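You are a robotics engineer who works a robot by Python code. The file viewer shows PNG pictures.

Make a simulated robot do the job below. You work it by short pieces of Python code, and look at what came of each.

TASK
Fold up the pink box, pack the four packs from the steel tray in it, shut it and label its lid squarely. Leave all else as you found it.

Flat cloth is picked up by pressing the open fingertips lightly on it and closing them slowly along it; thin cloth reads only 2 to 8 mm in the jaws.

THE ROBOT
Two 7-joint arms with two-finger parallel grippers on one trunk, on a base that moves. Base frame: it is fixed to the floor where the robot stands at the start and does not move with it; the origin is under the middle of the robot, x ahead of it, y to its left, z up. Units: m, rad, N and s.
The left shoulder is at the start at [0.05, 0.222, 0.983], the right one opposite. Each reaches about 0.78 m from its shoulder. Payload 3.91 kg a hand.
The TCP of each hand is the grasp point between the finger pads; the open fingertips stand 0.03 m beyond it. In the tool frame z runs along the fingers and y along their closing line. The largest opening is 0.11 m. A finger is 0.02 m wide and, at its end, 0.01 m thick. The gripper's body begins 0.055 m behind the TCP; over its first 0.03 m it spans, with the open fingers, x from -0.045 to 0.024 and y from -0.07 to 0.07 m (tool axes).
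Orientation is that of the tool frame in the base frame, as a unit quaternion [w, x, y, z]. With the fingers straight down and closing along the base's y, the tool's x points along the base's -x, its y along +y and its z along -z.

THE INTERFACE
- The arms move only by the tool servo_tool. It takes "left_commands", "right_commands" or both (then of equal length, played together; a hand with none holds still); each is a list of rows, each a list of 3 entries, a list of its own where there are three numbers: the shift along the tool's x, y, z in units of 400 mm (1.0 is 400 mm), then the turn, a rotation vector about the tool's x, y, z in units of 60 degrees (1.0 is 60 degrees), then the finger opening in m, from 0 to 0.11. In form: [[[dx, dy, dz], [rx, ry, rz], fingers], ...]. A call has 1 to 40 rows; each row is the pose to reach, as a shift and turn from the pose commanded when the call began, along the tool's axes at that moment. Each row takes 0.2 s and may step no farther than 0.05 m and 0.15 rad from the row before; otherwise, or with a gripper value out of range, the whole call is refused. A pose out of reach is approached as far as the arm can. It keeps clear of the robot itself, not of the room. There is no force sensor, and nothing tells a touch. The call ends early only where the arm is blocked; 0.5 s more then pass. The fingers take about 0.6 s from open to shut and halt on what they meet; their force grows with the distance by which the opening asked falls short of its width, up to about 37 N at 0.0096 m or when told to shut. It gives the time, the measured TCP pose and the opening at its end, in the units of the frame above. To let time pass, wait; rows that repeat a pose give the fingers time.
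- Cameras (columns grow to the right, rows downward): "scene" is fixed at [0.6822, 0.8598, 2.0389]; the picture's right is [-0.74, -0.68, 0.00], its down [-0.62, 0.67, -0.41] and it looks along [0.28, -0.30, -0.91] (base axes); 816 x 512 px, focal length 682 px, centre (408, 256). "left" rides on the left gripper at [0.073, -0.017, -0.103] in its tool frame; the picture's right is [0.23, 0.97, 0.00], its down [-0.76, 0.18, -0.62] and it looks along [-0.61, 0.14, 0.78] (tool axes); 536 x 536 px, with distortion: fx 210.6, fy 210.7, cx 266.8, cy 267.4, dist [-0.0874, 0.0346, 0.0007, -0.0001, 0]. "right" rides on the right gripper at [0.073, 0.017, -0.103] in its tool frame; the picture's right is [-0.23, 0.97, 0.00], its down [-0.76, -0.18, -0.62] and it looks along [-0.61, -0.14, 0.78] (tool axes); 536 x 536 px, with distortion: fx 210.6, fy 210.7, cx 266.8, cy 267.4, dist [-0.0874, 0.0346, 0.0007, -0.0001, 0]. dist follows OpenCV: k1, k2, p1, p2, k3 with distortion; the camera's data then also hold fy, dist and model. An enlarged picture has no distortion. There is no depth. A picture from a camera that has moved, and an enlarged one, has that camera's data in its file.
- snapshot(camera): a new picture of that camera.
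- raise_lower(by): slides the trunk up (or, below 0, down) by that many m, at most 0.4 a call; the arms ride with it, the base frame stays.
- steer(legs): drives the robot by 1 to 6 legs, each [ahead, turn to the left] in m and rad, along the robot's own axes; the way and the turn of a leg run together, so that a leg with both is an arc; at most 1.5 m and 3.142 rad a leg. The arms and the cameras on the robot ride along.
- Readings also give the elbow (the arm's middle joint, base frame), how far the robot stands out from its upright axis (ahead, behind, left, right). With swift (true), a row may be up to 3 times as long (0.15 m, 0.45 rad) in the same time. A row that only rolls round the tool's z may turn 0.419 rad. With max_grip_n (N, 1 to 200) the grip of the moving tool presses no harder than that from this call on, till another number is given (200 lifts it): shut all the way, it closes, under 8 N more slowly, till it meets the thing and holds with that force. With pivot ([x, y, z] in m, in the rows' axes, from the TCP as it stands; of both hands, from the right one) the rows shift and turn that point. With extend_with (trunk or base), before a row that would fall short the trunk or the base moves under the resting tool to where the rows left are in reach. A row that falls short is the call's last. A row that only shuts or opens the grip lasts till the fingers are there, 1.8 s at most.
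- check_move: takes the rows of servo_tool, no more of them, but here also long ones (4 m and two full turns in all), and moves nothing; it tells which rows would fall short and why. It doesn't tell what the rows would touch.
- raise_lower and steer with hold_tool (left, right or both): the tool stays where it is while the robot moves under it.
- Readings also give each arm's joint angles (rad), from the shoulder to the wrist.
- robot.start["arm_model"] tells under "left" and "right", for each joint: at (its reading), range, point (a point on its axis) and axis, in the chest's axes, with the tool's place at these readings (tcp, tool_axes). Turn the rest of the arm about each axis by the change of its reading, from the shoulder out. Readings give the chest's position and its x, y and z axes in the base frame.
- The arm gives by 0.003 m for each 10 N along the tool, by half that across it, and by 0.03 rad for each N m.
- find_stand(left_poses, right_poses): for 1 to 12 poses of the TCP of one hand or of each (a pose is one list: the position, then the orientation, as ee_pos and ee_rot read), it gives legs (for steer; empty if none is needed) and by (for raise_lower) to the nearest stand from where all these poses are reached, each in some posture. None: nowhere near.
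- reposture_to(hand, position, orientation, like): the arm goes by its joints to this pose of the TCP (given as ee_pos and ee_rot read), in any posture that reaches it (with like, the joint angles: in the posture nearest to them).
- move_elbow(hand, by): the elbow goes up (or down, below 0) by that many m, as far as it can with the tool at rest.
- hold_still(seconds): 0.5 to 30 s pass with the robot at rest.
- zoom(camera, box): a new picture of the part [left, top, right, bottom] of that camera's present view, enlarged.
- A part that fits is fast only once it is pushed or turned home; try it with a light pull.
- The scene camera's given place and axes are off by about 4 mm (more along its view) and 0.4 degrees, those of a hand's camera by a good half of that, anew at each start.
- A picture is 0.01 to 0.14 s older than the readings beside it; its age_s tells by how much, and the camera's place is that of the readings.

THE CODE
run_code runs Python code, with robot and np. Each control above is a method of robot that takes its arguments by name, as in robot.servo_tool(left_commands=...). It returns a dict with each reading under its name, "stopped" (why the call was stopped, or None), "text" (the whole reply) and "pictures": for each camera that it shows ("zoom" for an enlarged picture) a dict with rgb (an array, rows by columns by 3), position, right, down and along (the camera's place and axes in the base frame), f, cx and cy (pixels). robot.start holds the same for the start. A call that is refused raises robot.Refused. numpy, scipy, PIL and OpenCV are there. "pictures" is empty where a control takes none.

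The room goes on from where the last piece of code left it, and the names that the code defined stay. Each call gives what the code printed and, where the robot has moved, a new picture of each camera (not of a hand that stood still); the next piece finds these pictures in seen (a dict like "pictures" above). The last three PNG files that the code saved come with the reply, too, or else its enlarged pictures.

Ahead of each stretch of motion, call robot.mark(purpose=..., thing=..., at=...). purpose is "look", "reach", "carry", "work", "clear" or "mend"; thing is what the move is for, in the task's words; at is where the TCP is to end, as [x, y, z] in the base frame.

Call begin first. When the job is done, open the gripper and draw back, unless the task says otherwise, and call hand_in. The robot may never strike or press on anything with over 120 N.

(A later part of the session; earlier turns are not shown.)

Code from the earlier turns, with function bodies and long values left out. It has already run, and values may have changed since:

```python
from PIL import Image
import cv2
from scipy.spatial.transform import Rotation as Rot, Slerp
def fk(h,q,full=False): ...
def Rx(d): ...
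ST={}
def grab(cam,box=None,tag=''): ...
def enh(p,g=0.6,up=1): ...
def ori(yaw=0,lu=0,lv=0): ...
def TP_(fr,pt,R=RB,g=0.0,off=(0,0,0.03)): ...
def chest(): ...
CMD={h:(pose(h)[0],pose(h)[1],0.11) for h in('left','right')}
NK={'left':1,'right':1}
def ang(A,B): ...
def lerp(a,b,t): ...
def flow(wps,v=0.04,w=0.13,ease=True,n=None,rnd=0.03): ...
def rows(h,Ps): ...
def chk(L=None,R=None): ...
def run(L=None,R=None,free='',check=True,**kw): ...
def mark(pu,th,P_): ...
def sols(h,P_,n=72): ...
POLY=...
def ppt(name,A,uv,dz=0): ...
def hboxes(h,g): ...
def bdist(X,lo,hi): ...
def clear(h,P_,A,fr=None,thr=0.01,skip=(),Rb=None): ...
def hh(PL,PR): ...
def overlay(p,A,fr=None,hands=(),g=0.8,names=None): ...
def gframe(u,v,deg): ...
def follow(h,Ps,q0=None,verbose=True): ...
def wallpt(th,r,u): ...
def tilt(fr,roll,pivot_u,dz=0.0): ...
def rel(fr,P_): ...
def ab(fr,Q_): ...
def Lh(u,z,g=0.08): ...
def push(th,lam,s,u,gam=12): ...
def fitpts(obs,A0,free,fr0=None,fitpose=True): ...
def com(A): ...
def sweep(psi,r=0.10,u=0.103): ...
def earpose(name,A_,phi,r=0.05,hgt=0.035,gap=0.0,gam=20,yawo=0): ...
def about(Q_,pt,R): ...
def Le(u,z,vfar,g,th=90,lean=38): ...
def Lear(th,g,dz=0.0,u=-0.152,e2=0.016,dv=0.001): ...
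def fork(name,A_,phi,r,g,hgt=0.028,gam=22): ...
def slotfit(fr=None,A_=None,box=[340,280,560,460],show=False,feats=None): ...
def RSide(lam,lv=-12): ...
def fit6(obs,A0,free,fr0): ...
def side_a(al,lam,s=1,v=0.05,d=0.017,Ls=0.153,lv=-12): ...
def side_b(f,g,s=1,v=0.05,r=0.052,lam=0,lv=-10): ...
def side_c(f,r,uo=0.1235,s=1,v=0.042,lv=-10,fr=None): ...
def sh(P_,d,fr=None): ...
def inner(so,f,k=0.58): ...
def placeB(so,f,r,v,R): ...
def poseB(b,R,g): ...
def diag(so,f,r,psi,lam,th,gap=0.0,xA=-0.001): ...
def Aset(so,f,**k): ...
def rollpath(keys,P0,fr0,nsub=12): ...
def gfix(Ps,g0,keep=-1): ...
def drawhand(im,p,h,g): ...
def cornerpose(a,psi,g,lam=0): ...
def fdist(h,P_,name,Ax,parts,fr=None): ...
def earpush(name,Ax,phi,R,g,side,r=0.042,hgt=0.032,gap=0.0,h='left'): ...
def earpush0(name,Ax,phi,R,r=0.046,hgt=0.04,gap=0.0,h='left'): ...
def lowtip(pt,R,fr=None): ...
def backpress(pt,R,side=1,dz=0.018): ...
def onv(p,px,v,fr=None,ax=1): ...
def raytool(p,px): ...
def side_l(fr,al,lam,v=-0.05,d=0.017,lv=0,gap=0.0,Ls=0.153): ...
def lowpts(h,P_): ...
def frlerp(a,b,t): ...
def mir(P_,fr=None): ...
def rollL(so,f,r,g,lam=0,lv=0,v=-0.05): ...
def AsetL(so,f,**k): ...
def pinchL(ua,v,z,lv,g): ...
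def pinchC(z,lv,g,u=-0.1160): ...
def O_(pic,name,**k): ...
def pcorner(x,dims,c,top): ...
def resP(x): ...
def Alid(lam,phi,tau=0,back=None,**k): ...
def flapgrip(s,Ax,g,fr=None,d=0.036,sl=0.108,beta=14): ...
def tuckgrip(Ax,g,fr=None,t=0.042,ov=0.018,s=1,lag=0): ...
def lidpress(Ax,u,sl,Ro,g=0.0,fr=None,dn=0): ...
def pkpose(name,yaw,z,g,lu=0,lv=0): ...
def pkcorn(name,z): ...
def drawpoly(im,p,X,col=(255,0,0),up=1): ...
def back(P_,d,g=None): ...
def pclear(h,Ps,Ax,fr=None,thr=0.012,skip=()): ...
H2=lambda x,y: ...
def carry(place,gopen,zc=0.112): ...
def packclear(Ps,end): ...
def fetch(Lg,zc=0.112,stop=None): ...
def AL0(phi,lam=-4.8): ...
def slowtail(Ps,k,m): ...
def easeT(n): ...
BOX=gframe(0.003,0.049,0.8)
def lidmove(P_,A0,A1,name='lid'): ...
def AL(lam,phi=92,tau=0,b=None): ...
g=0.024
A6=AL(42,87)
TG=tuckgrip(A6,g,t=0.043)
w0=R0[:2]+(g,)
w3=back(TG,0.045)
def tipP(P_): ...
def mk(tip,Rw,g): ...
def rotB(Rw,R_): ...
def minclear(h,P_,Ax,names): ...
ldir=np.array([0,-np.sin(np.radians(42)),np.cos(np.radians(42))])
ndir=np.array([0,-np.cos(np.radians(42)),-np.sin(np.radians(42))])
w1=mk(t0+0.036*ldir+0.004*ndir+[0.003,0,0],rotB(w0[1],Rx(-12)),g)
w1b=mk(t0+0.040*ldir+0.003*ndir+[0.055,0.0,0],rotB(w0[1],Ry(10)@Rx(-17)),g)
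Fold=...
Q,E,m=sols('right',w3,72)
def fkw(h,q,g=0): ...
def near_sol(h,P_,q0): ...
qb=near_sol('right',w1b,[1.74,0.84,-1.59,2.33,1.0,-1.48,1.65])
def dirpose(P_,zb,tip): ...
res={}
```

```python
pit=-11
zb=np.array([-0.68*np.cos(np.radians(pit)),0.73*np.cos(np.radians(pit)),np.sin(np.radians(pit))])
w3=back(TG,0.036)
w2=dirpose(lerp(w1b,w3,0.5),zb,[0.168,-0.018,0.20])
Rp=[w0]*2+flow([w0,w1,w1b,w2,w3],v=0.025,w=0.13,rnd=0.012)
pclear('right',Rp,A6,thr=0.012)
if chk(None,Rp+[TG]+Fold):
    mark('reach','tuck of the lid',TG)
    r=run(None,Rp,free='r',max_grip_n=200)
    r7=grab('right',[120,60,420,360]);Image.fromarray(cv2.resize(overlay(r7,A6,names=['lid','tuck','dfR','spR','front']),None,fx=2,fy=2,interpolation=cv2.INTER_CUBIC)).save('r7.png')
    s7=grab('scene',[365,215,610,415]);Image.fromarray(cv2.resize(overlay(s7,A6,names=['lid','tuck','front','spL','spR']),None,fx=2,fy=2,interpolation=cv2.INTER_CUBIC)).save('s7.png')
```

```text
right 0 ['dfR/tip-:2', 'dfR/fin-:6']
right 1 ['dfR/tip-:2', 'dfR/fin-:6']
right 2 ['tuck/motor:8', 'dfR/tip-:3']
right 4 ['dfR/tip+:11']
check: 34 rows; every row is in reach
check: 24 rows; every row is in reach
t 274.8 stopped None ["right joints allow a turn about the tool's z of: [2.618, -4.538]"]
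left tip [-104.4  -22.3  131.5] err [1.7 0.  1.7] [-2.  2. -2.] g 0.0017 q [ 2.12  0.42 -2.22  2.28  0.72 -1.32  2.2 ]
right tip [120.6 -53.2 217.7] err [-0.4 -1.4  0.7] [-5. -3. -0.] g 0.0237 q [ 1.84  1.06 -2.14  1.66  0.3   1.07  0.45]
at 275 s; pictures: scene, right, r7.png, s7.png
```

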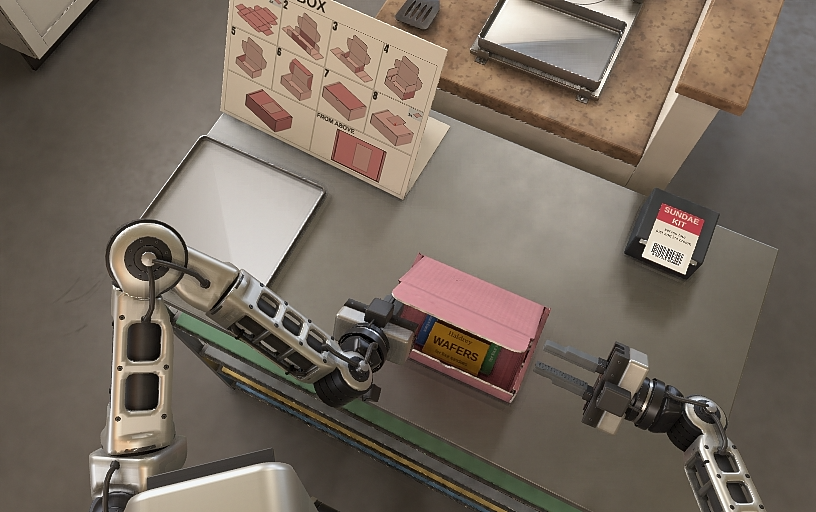

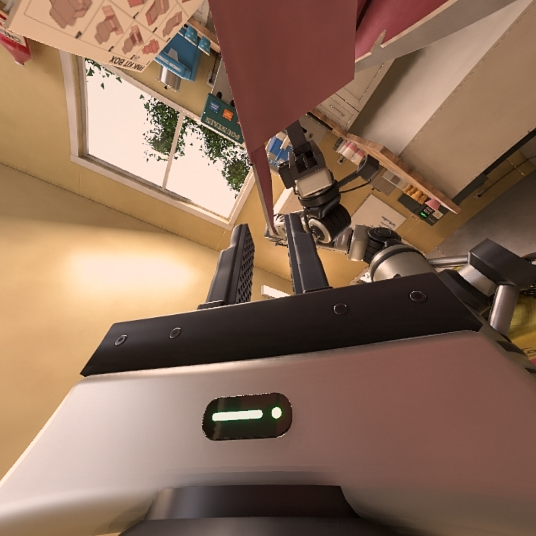

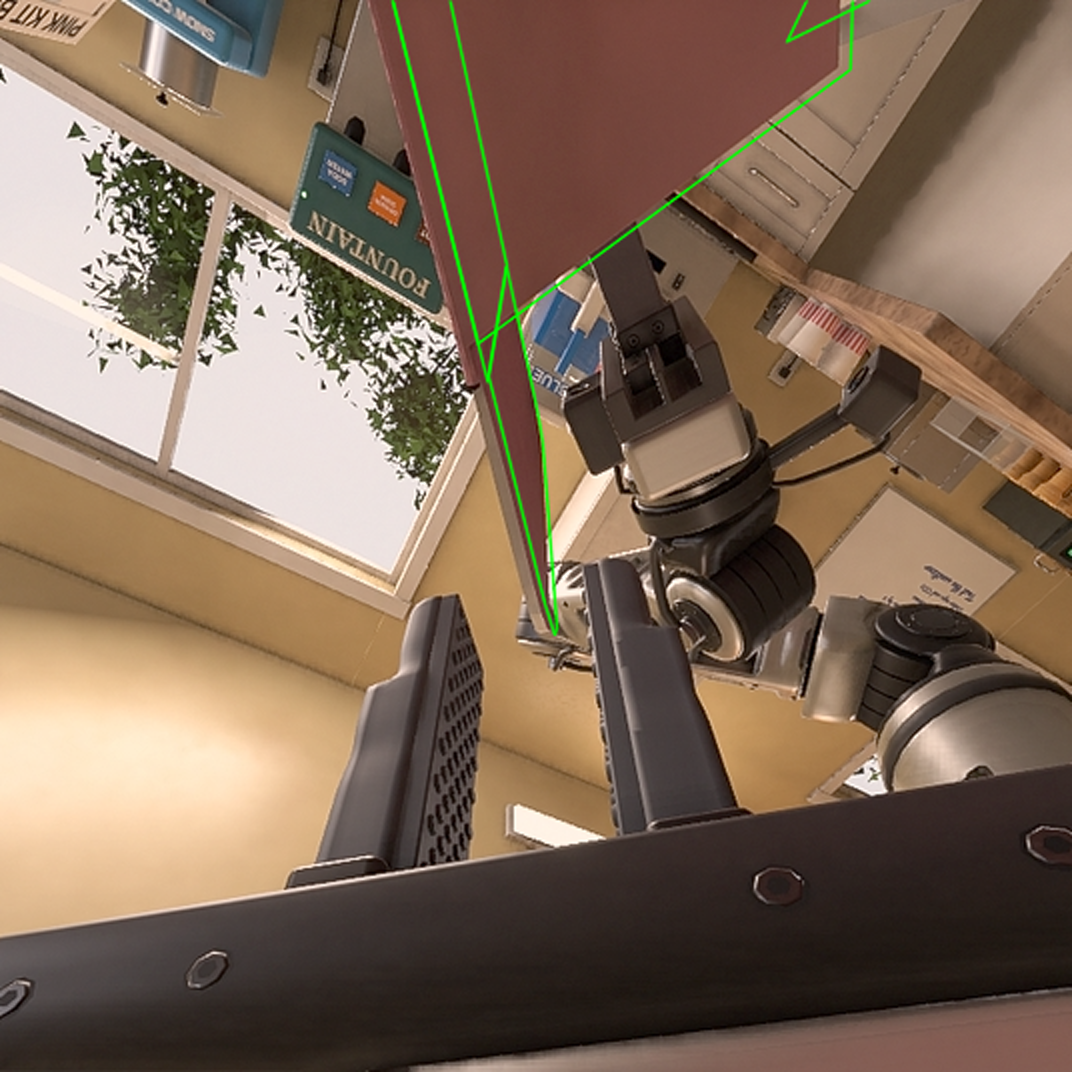

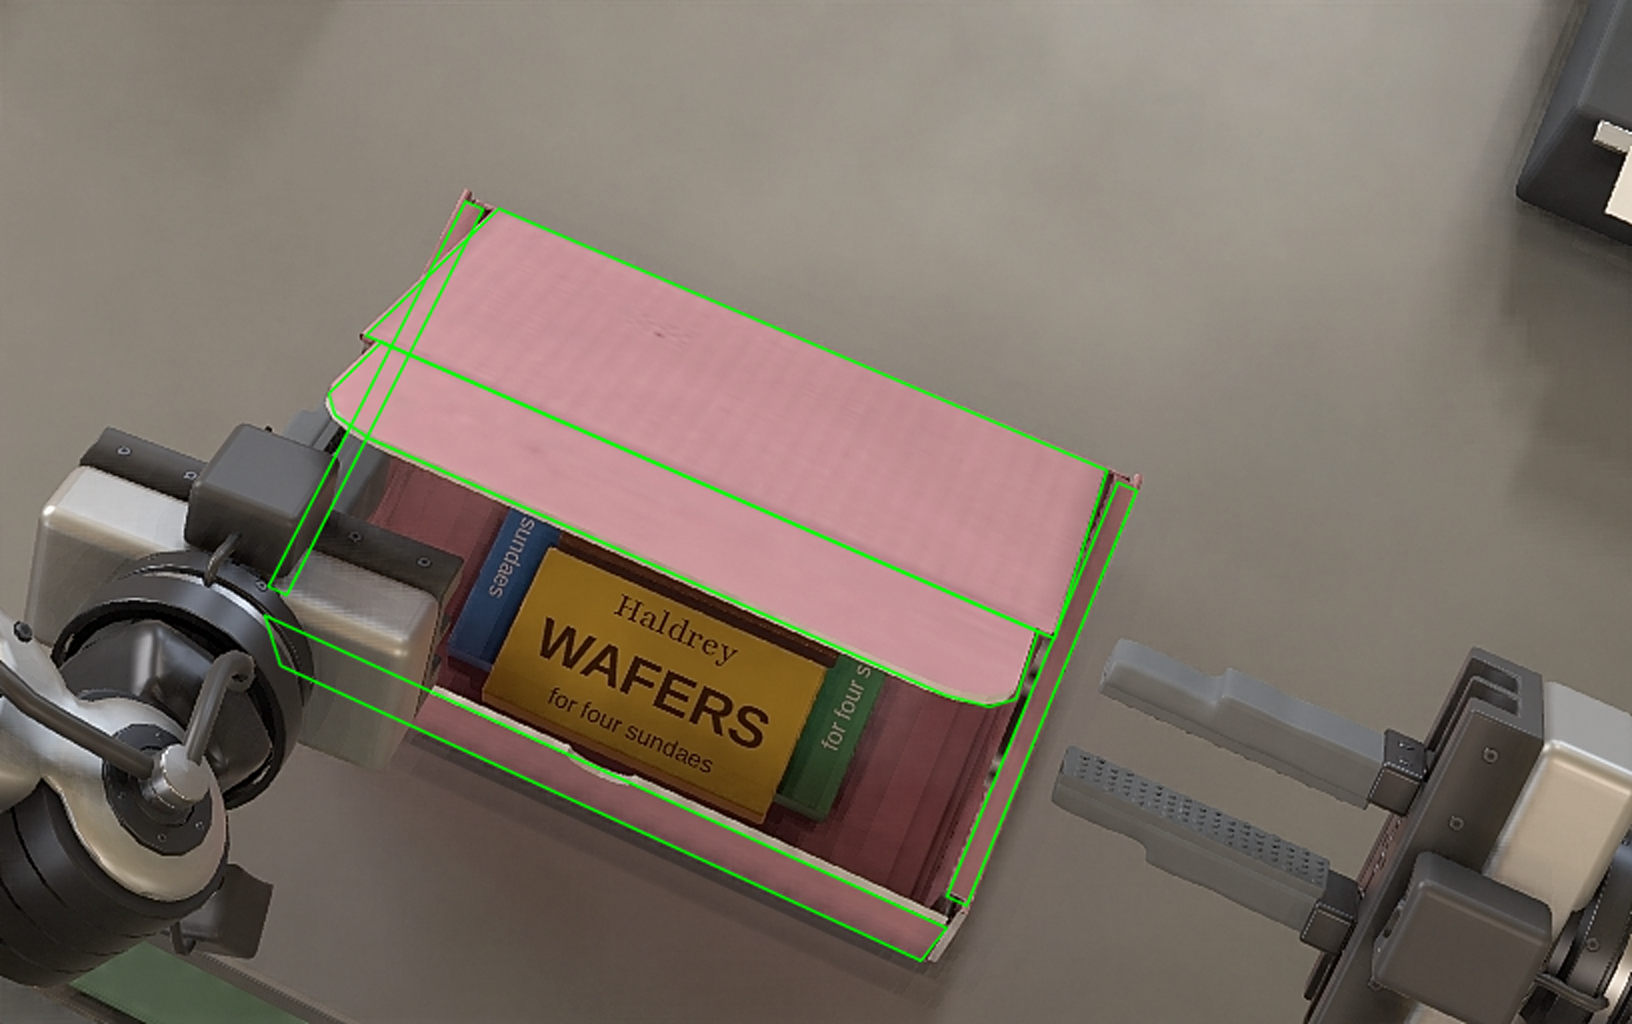

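```python
def dense(name,step=0.001):
    V=np.array(POLY[name]);pts=[]
    for a,b in zip(V,np.roll(V,-1,0)):
        n=int(np.linalg.norm(b-a)/step)+1;pts+=list(a+np.linspace(0,1,n)[:,None]*(b-a))
    return np.array(pts)
DE={k:dense(k) for k in('dfR','dfL','front','spR','siR','soR','tuck','lid')}
def dmin(h,P_,Ax,k,half):
    X=(BOX.w(ppt(k,Ax,DE[k]))-P_[0])@P_[1];return 1000*(min(bdist(X,*b).min() for b in hboxes(h,P_[2]).values())-half)
for t in(0.043,0.046,0.049):
    for tau in(97,99,101,103):
        for lam in np.arange(60,72,0.25):
            Ax=AL(lam,89,tau);P_=tuckgrip(Ax,0.003,t=t,ov=0.013)
            w=min(dmin('right',P_,Ax,'spR',0.0015),dmin('right',P_,Ax,'front',0.0005))
            if w<0.3:break
        e=ppt('tuck',Ax,(0,0.367),-0.0015)*1000
        print(t,tau,'flap',round(dmin('right',P_,Ax,'dfR',0),1),'lam',lam,'edge v',e[1].round(1),'z',e[2].round(1))
r8=grab('right',[210,100,330,260]);Image.fromarray(enh(r8,0.6,2)).save('r8.png')
```

```text
0.043 97 flap 1.4 lam 67.0 edge v -80.7 z 67.9
0.043 99 flap 0.2 lam 67.0 edge v -78.4 z 67.3
0.043 101 flap -0.9 lam 67.0 edge v -76.1 z 66.7
0.043 103 flap -2.0 lam 67.25 edge v -73.8 z 65.5
0.046 97 flap 2.0 lam 65.75 edge v -80.8 z 71.4
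0.046 99 flap 0.7 lam 65.75 edge v -78.5 z 70.7
0.046 101 flap -0.5 lam 65.75 edge v -76.2 z 70.0
0.046 103 flap -1.7 lam 66.0 edge v -73.9 z 68.8
0.049 97 flap 2.6 lam 64.5 edge v -80.8 z 74.8
0.049 99 flap 1.2 lam 64.5 edge v -78.5 z 74.1
0.049 101 flap -0.1 lam 64.5 edge v -76.3 z 73.4
0.049 103 flap -1.4 lam 64.75 edge v -74.0 z 72.1
at 275 s; pictures: r8.png
```

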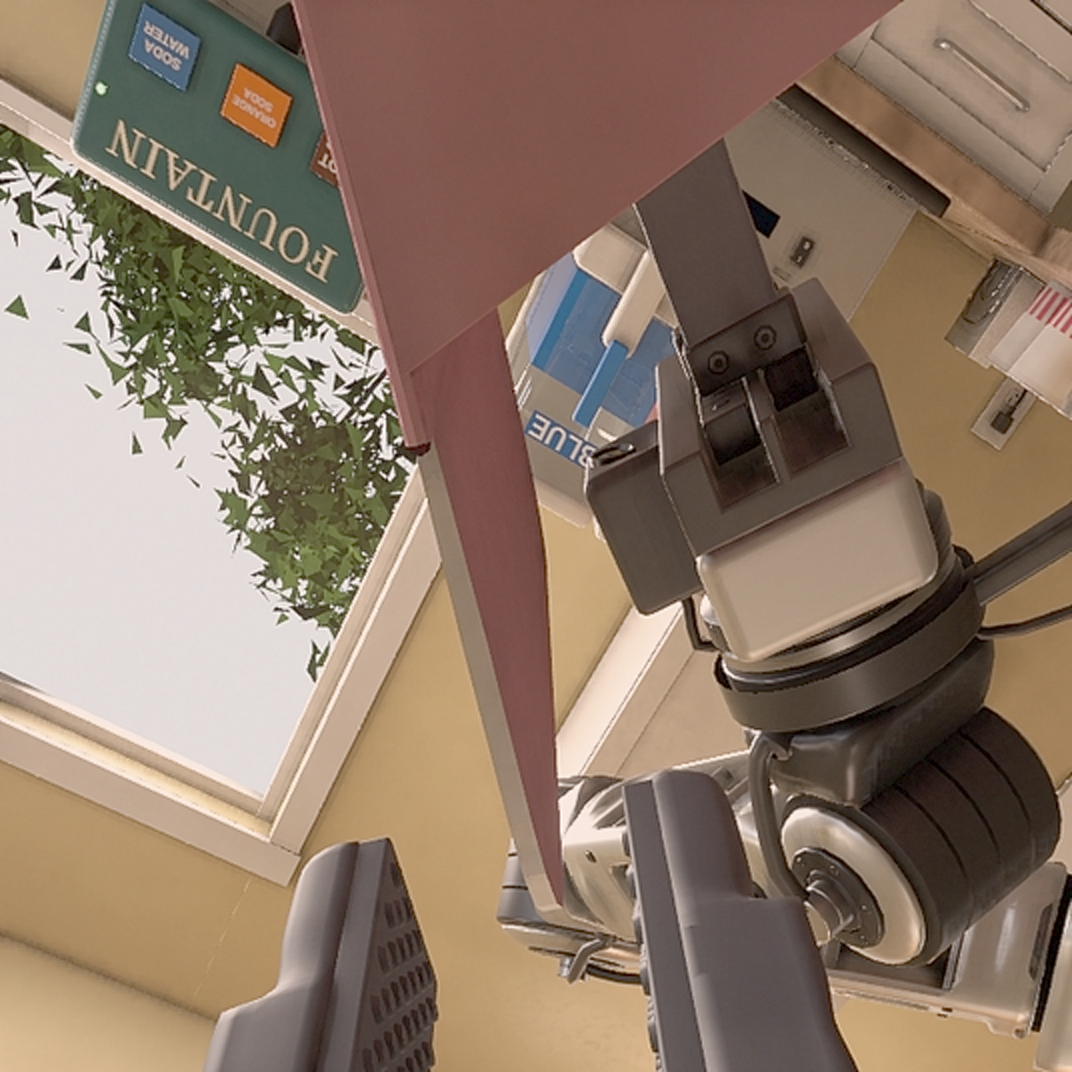

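```python
TT,OV=0.041,0.013
TG=tuckgrip(A6,0.024,t=TT,ov=OV)
Rp=flow([CMD['right'],TG],n=4)+[TG[:2]+(0.0,)]*2
mark('reach','tuck of the lid',TG)
r=run(None,Rp,max_grip_n=200)
r9=grab('right',[190,100,350,260]);Image.fromarray(enh(r9,0.6,2)).save('r9.png')
L0=CMD['left'];g=0.024;t0=tipP(L0)
SL,UL=0.075,-0.062
RoL=ori(0,0,8)
def lpress(Ax,dn=0,g=0.0,sl=None): 
    return TP_(BOX,ppt('lid',Ax,(UL,0.15+(sl or SL)),-0.0015+dn),RoL,g,off=(0.009,0,0.0295))
v0=L0[:2]+(g,)
v1=mk(t0+0.036*ldir+0.005*ndir+[-0.003,0,0],rotB(v0[1],Rx(-11)),g)
v1b=mk(t0+0.040*ldir+0.003*ndir+[-0.06,0.0,0],rotB(v0[1],Rx(-20)),g)
v2=TP_(BOX,[-0.17,0.005,0.17],ori(0,0,-2),0.0)
v3=TP_(BOX,[-0.10,0.036,0.16],RoL,0.0)
v4=lpress(A6,-0.012);v5=lpress(A6,0.001)
Lp=[v0]*2+flow([v0,v1,v1b,v2,v3,v4],v=0.028,w=0.12,rnd=0.012)+[lerp(v4,v5,0.65),v5]
Lp=[P_[:2]+(g if i<7 else 0.0,) for i,P_ in enumerate(Lp)]
pclear('left',Lp,A6,thr=0.012);follow('left',Lp);print(min(hh(P_,CMD['right']) for P_ in Lp));chk(Lp)
```

```text
check: 6 rows; every row is in reach
t 276.7 stopped None ["right joints allow a turn about the tool's z of: [2.793, -4.538]"]
left tip [-104.4  -22.2  131.5] err [1.7 0.1 1.7] [-2.  2.  0.] g 0.0017 q [ 2.12  0.42 -2.22  2.28  0.72 -1.32  2.2 ]
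right tip [ 90.8 -50.1 214.7] err [ 0.8  0.4 -0.9] [-4. -0. -1.] g 0.0019 q [ 1.81  1.   -2.1   1.69  0.33  0.99  0.43]
left 0 ['tuck/motor:12', 'dfL/tip+:5', 'dfL/fin+:7']
left 1 ['tuck/motor:12', 'dfL/tip+:5', 'dfL/fin+:7']
left 2 ['tuck/motor:7', 'dfL/tip+:6']
left 3 ['dfL/tip-:12']
left 4 ['dfL/tip-:11']
left 15 ['lid/tip+:11', 'lid/tip-:11']
left 16 ['lid/tip+:4', 'lid/tip-:4']
left 17 ['lid/tip+:0', 'lid/tip-:0']
left 0.22 0.22 0.22 0.21 0.22 0.25 0.35 0.42 0.50 0.52 0.54 0.51 0.45 0.39 0.39 0.40 0.43 0.45 | last [ 1.9   0.07 -2.05  0.88  2.2  -1.56  0.7 ]
113
check: 18 rows; every row is in reach
at 277 s; pictures: scene, right, r9.png
```

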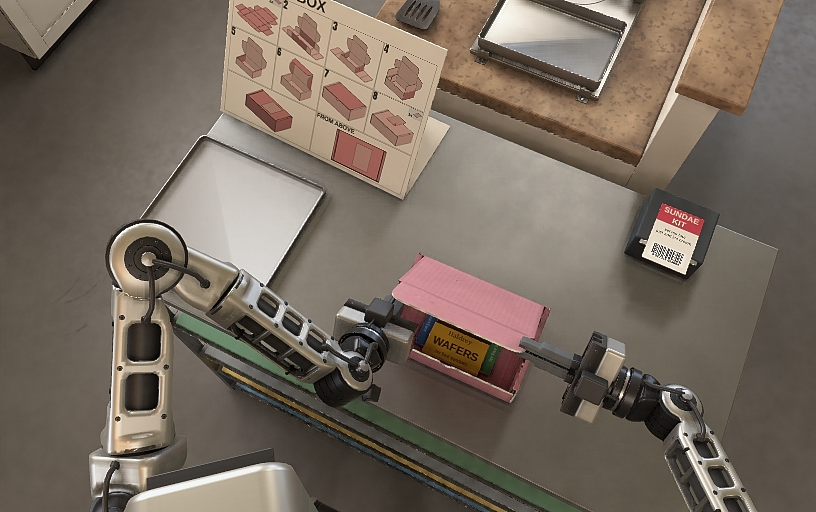

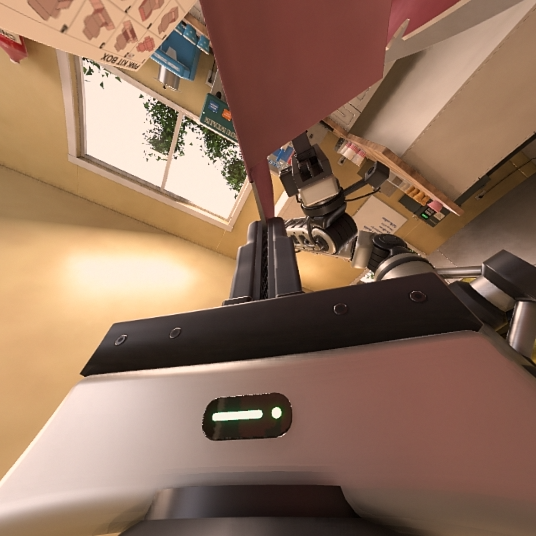

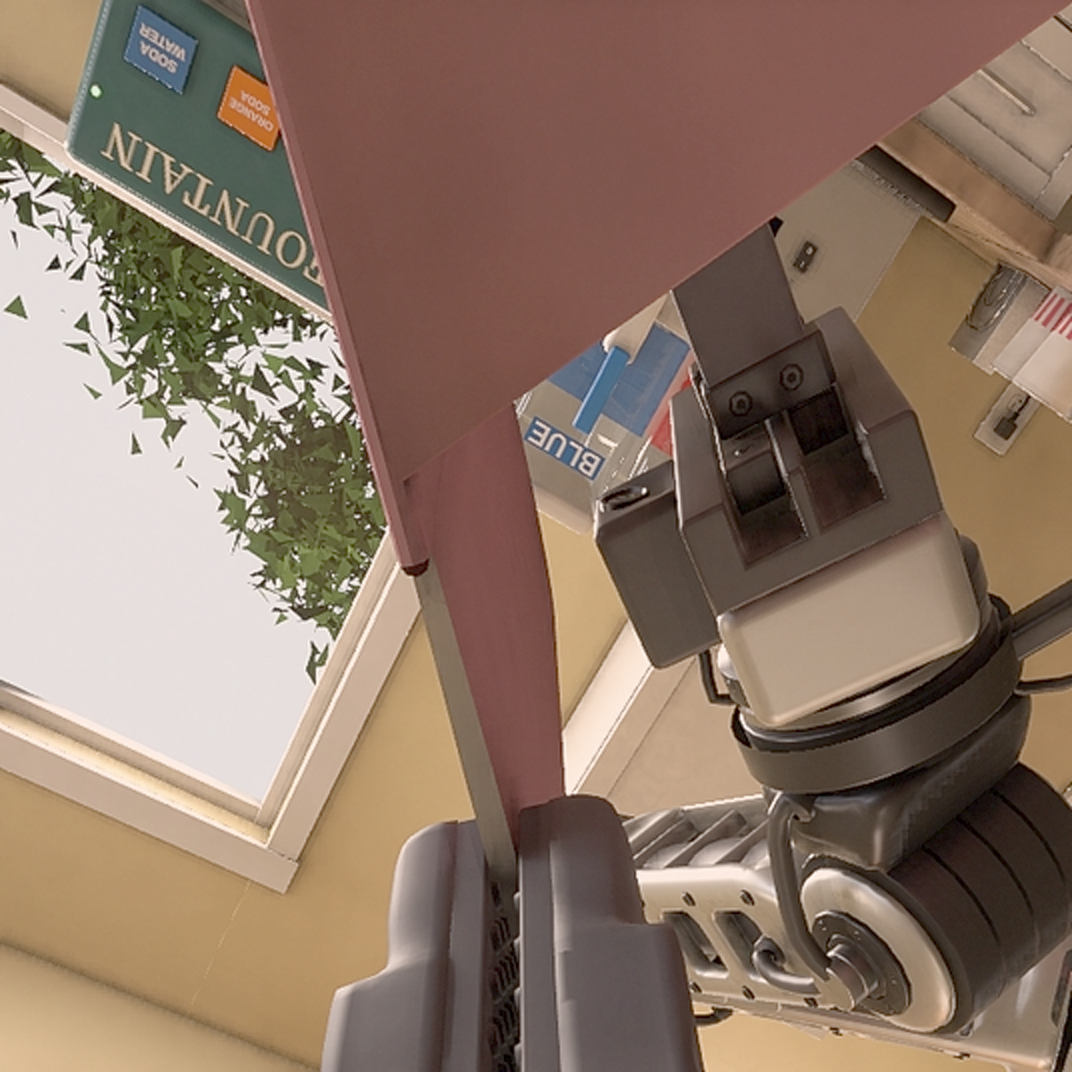

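```python
v4=lpress(A6,-0.007)
Lp=[v0]*2+flow([v0,v1,v1b,v2,v3,v4],v=0.026,w=0.12,rnd=0.012)
Lp=[P_[:2]+(g if i<7 else 0.0,) for i,P_ in enumerate(Lp)]
mark('reach','lid of the pink box',v4)
NK['left']=1
r=run(Lp,None,free='l',max_grip_n=200)
s8=grab('scene',[365,215,610,415]);Image.fromarray(cv2.resize(overlay(s8,A6,names=['lid','tuck','front','spL','spR']),None,fx=2,fy=2,interpolation=cv2.INTER_CUBIC)).save('s8.png')
```

```text
check: 17 rows; every row is in reach
t 281.0 stopped None ["left joints allow a turn about the tool's z of: [3.665, -2.443]"]
left tip [-60.3  43.  133.8] err [1.7 1.1 0.1] [-1.  1. -2.] g 0.0 q [ 1.87  0.05 -1.97  0.81  2.14 -1.62  0.68]
right tip [ 90.5 -50.1 215.1] err [ 0.5  0.3 -0.5] [-2. -1. -2.] g 0.0019 q [ 1.81  1.01 -2.1   1.69  0.33  0.98  0.43]
at 281 s; pictures: scene, left, s8.png
```

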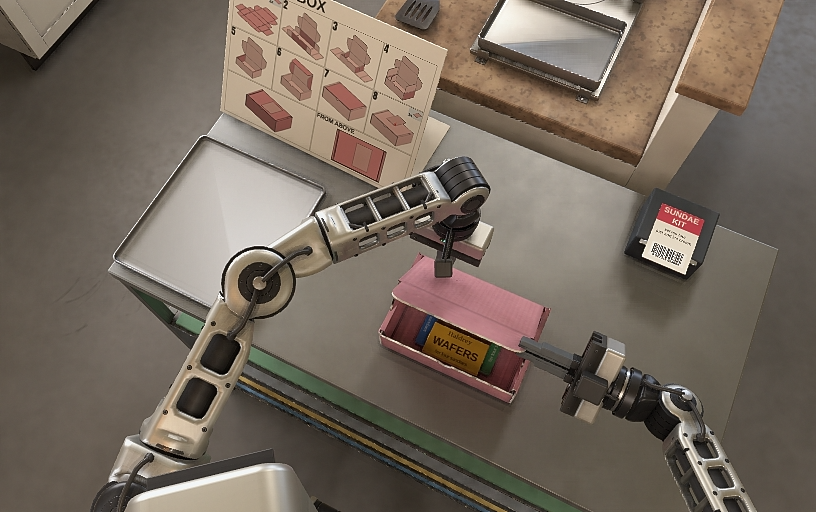

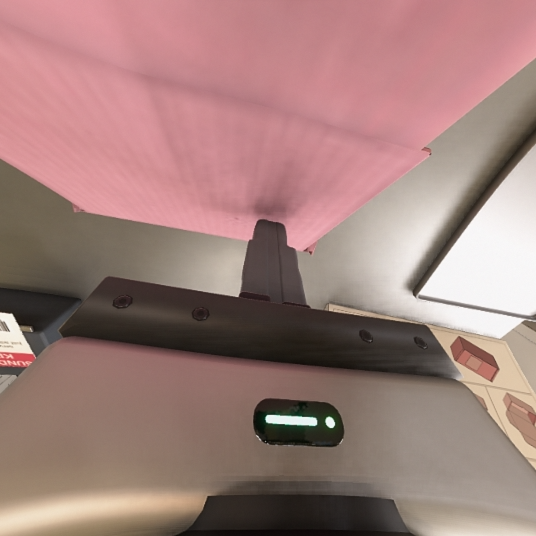

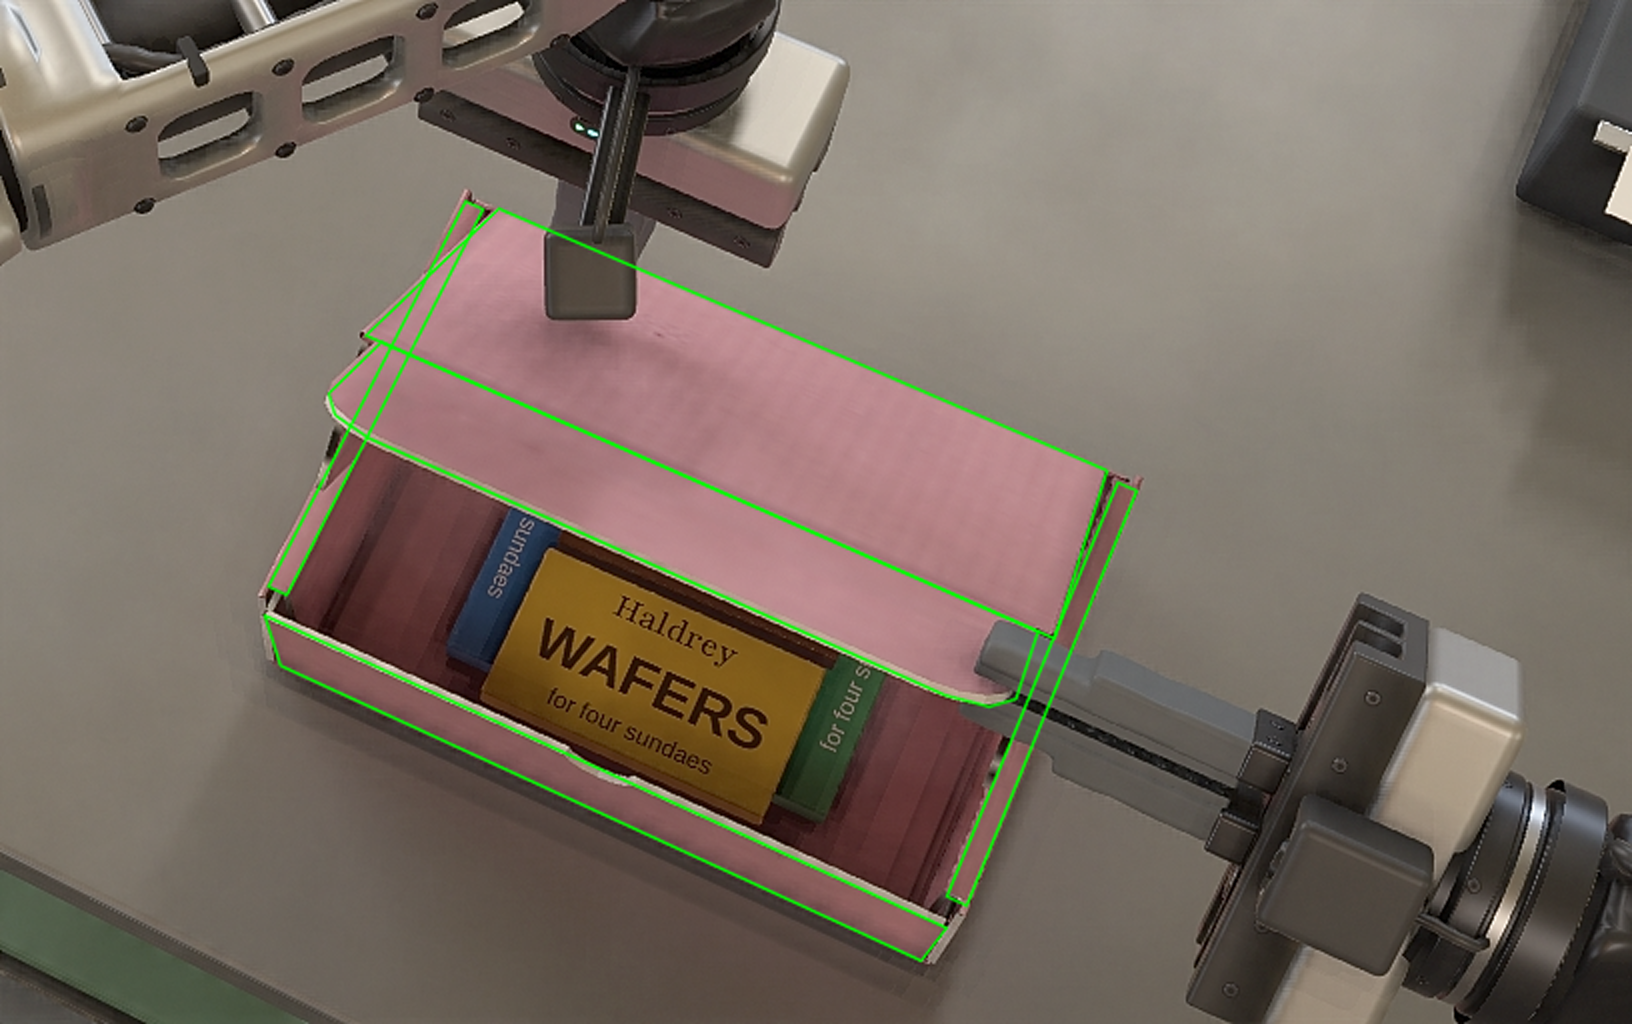

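```python
def both(lam,tau,b,dn=0.001,gR=0.0):
    Ax=AL(lam,88,tau,b);return lpress(Ax,dn),tuckgrip(Ax,gR,t=TT,ov=OV),Ax
Lp=[lerp(CMD['left'],both(42,0,90)[0],0.7),both(42,0,90)[0]];Rp=[CMD['right']]*2
for t in easeT(17):
    a,b_,Ax=both(42+17*t,99*t,90-4.5*max(0,(t-0.5)*2));Lp.append(a);Rp.append(b_)
print((ppt('tuck',Ax,(0,0.367),-0.0015)*1000).round(1))
pclear('left',Lp[-1:],Ax,thr=0.015);pclear('right',Rp[-1:],Ax,thr=0.015);print(min(hh(a,b_) for a,b_ in zip(Lp,Rp)))
mark('work','tuck of the lid',Rp[-1])
r=run(Lp,Rp,max_grip_n=200);A9=Ax
r10=grab('right',[170,110,390,330]);Image.fromarray(cv2.resize(np.hstack([enh(r10,0.6),overlay(r10,A9,names=['lid','tuck','dfR','spR','front'],g=0.6)]),None,fx=1.5,fy=1.5,interpolation=cv2.INTER_CUBIC)).save('r10.png')
s9=grab('scene',[365,215,610,415]);Image.fromarray(cv2.resize(overlay(s9,A9,names=['lid','tuck','front','spL','spR']),None,fx=2,fy=2,interpolation=cv2.INTER_CUBIC)).save('s9.png')
```

```text
[  0.  -72.1  88.8]
left 0 ['lid/tip+:-0', 'lid/tip-:-0']
right 0 ['tuck/tip+:-2', 'tuck/fin+:12', 'tuck/tip-:-2', 'tuck/fin-:12', 'dfR/tip+:0', 'dfR/fin+:5', 'dfR/tip-:10', 'dfR/fin-:12']
113
check: 19 rows; every row is in reach
t 285.1 stopped None ["left joints allow a turn about the tool's z of: [3.84, -2.443]", "right joints allow a turn about the tool's z of: [5.061, -2.094]"]
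left tip [-62.9  27.9 111.6] err [-0.9  0.3  0.5] [ 1. -1. -2.] g 0.0 q [ 1.87  0.11 -2.02  0.97  2.15 -1.53  0.75]
right tip [ 90.3 -61.6 112.4] err [ 0.3 -0.7 -0.4] [-5.  1.  7.] g 0.0019 q [ 1.22  1.   -1.65  1.6   0.04  0.99 -1.62]
at 285 s; pictures: scene, right, left, r10.png, s9.png
```

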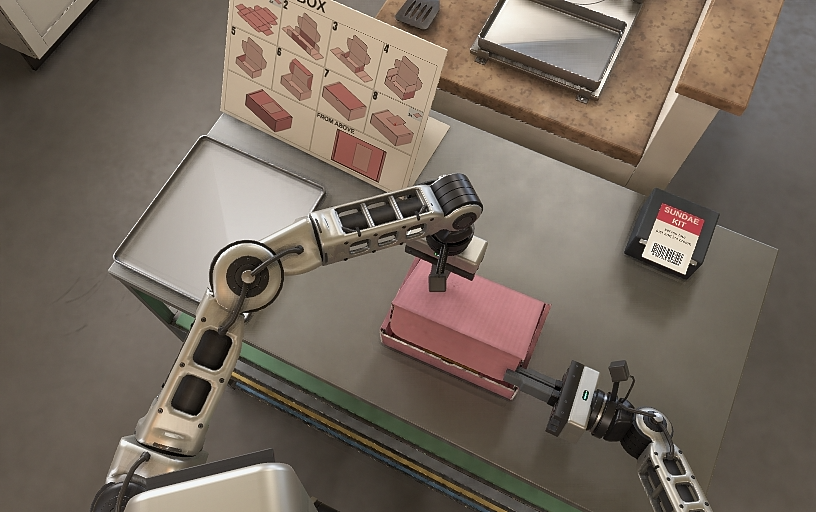

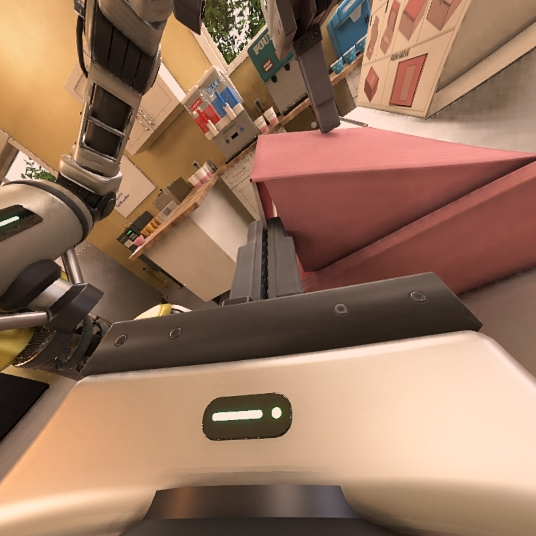

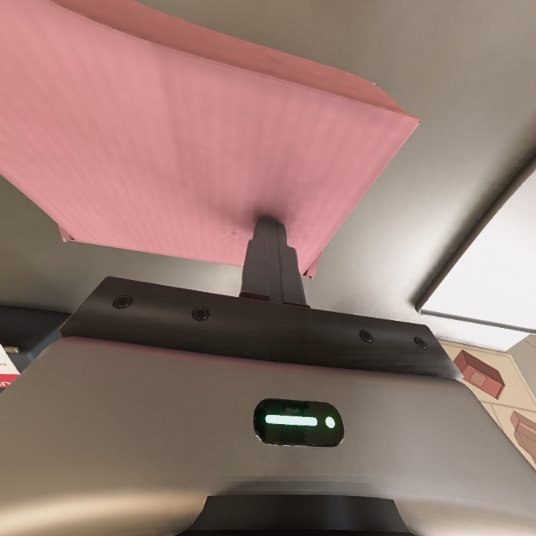

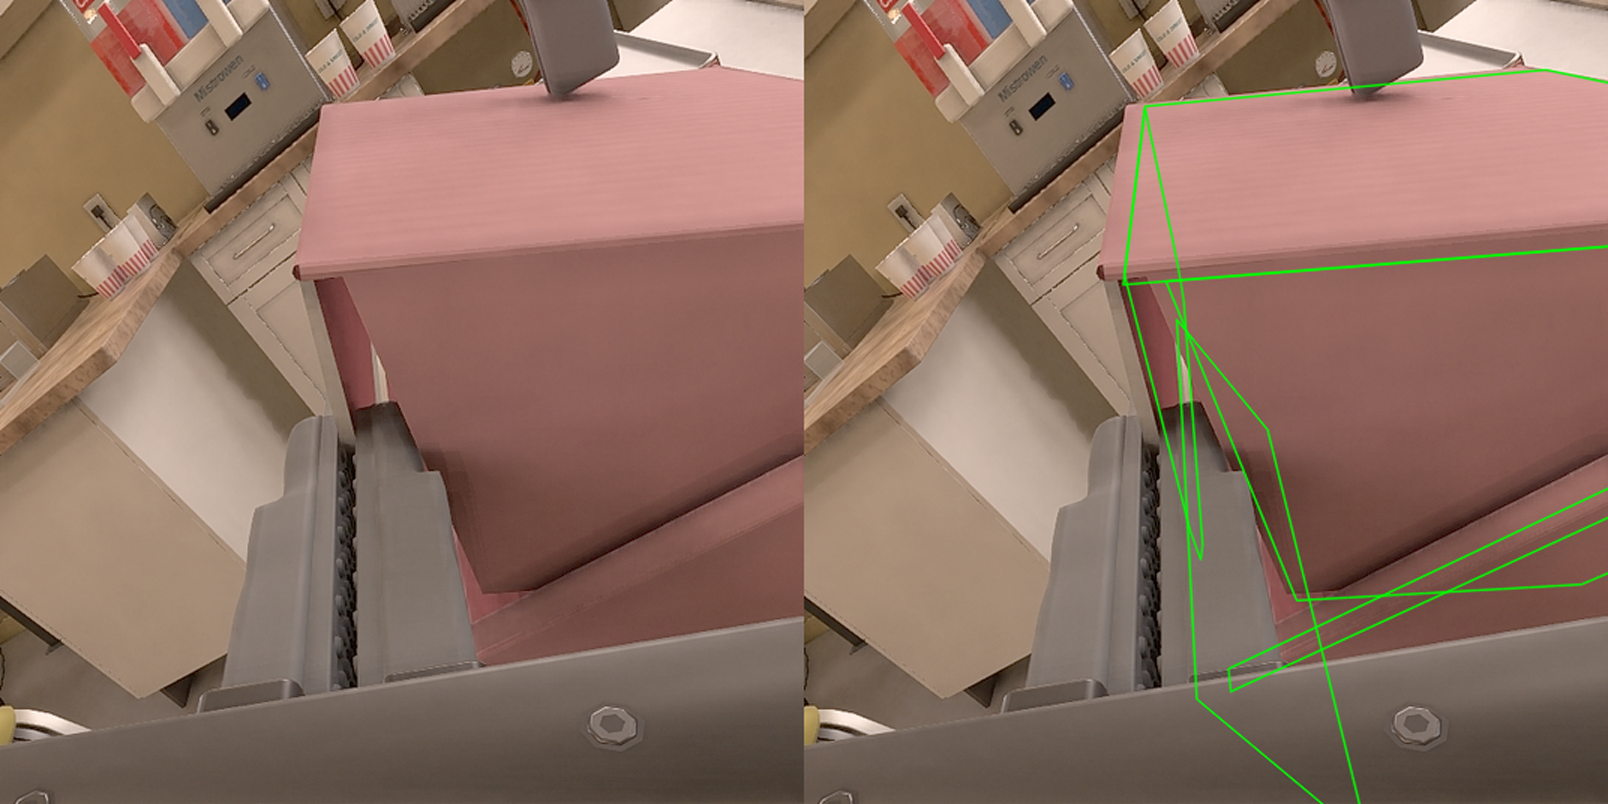

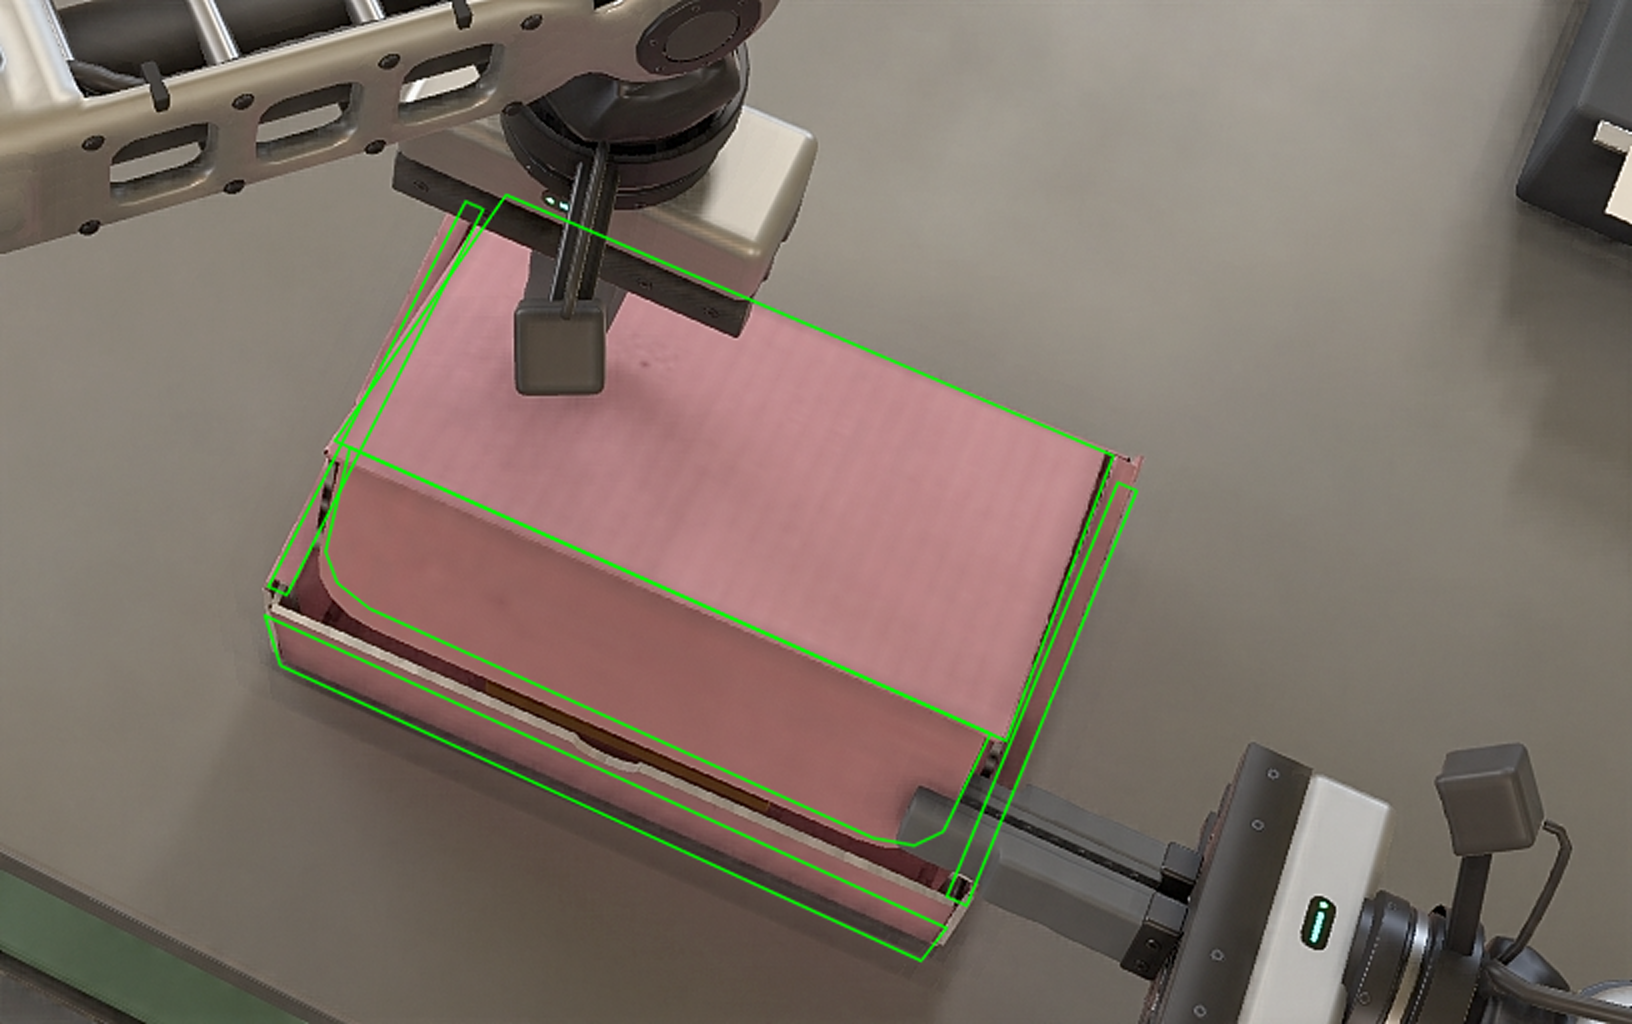

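```python
sa=grab('scene',[370,245,565,410]);Image.fromarray(enh(sa,0.7,2)).save('sa.png')
ra=grab('right',[230,60,536,366]);Image.fromarray(enh(ra,0.6,2)).save('ra.png')
la=grab('left',[40,0,440,400]);Image.fromarray(enh(la,0.8,2)).save('la.png')
```

```text
at 285 s; pictures: sa.png, ra.png, la.png
```

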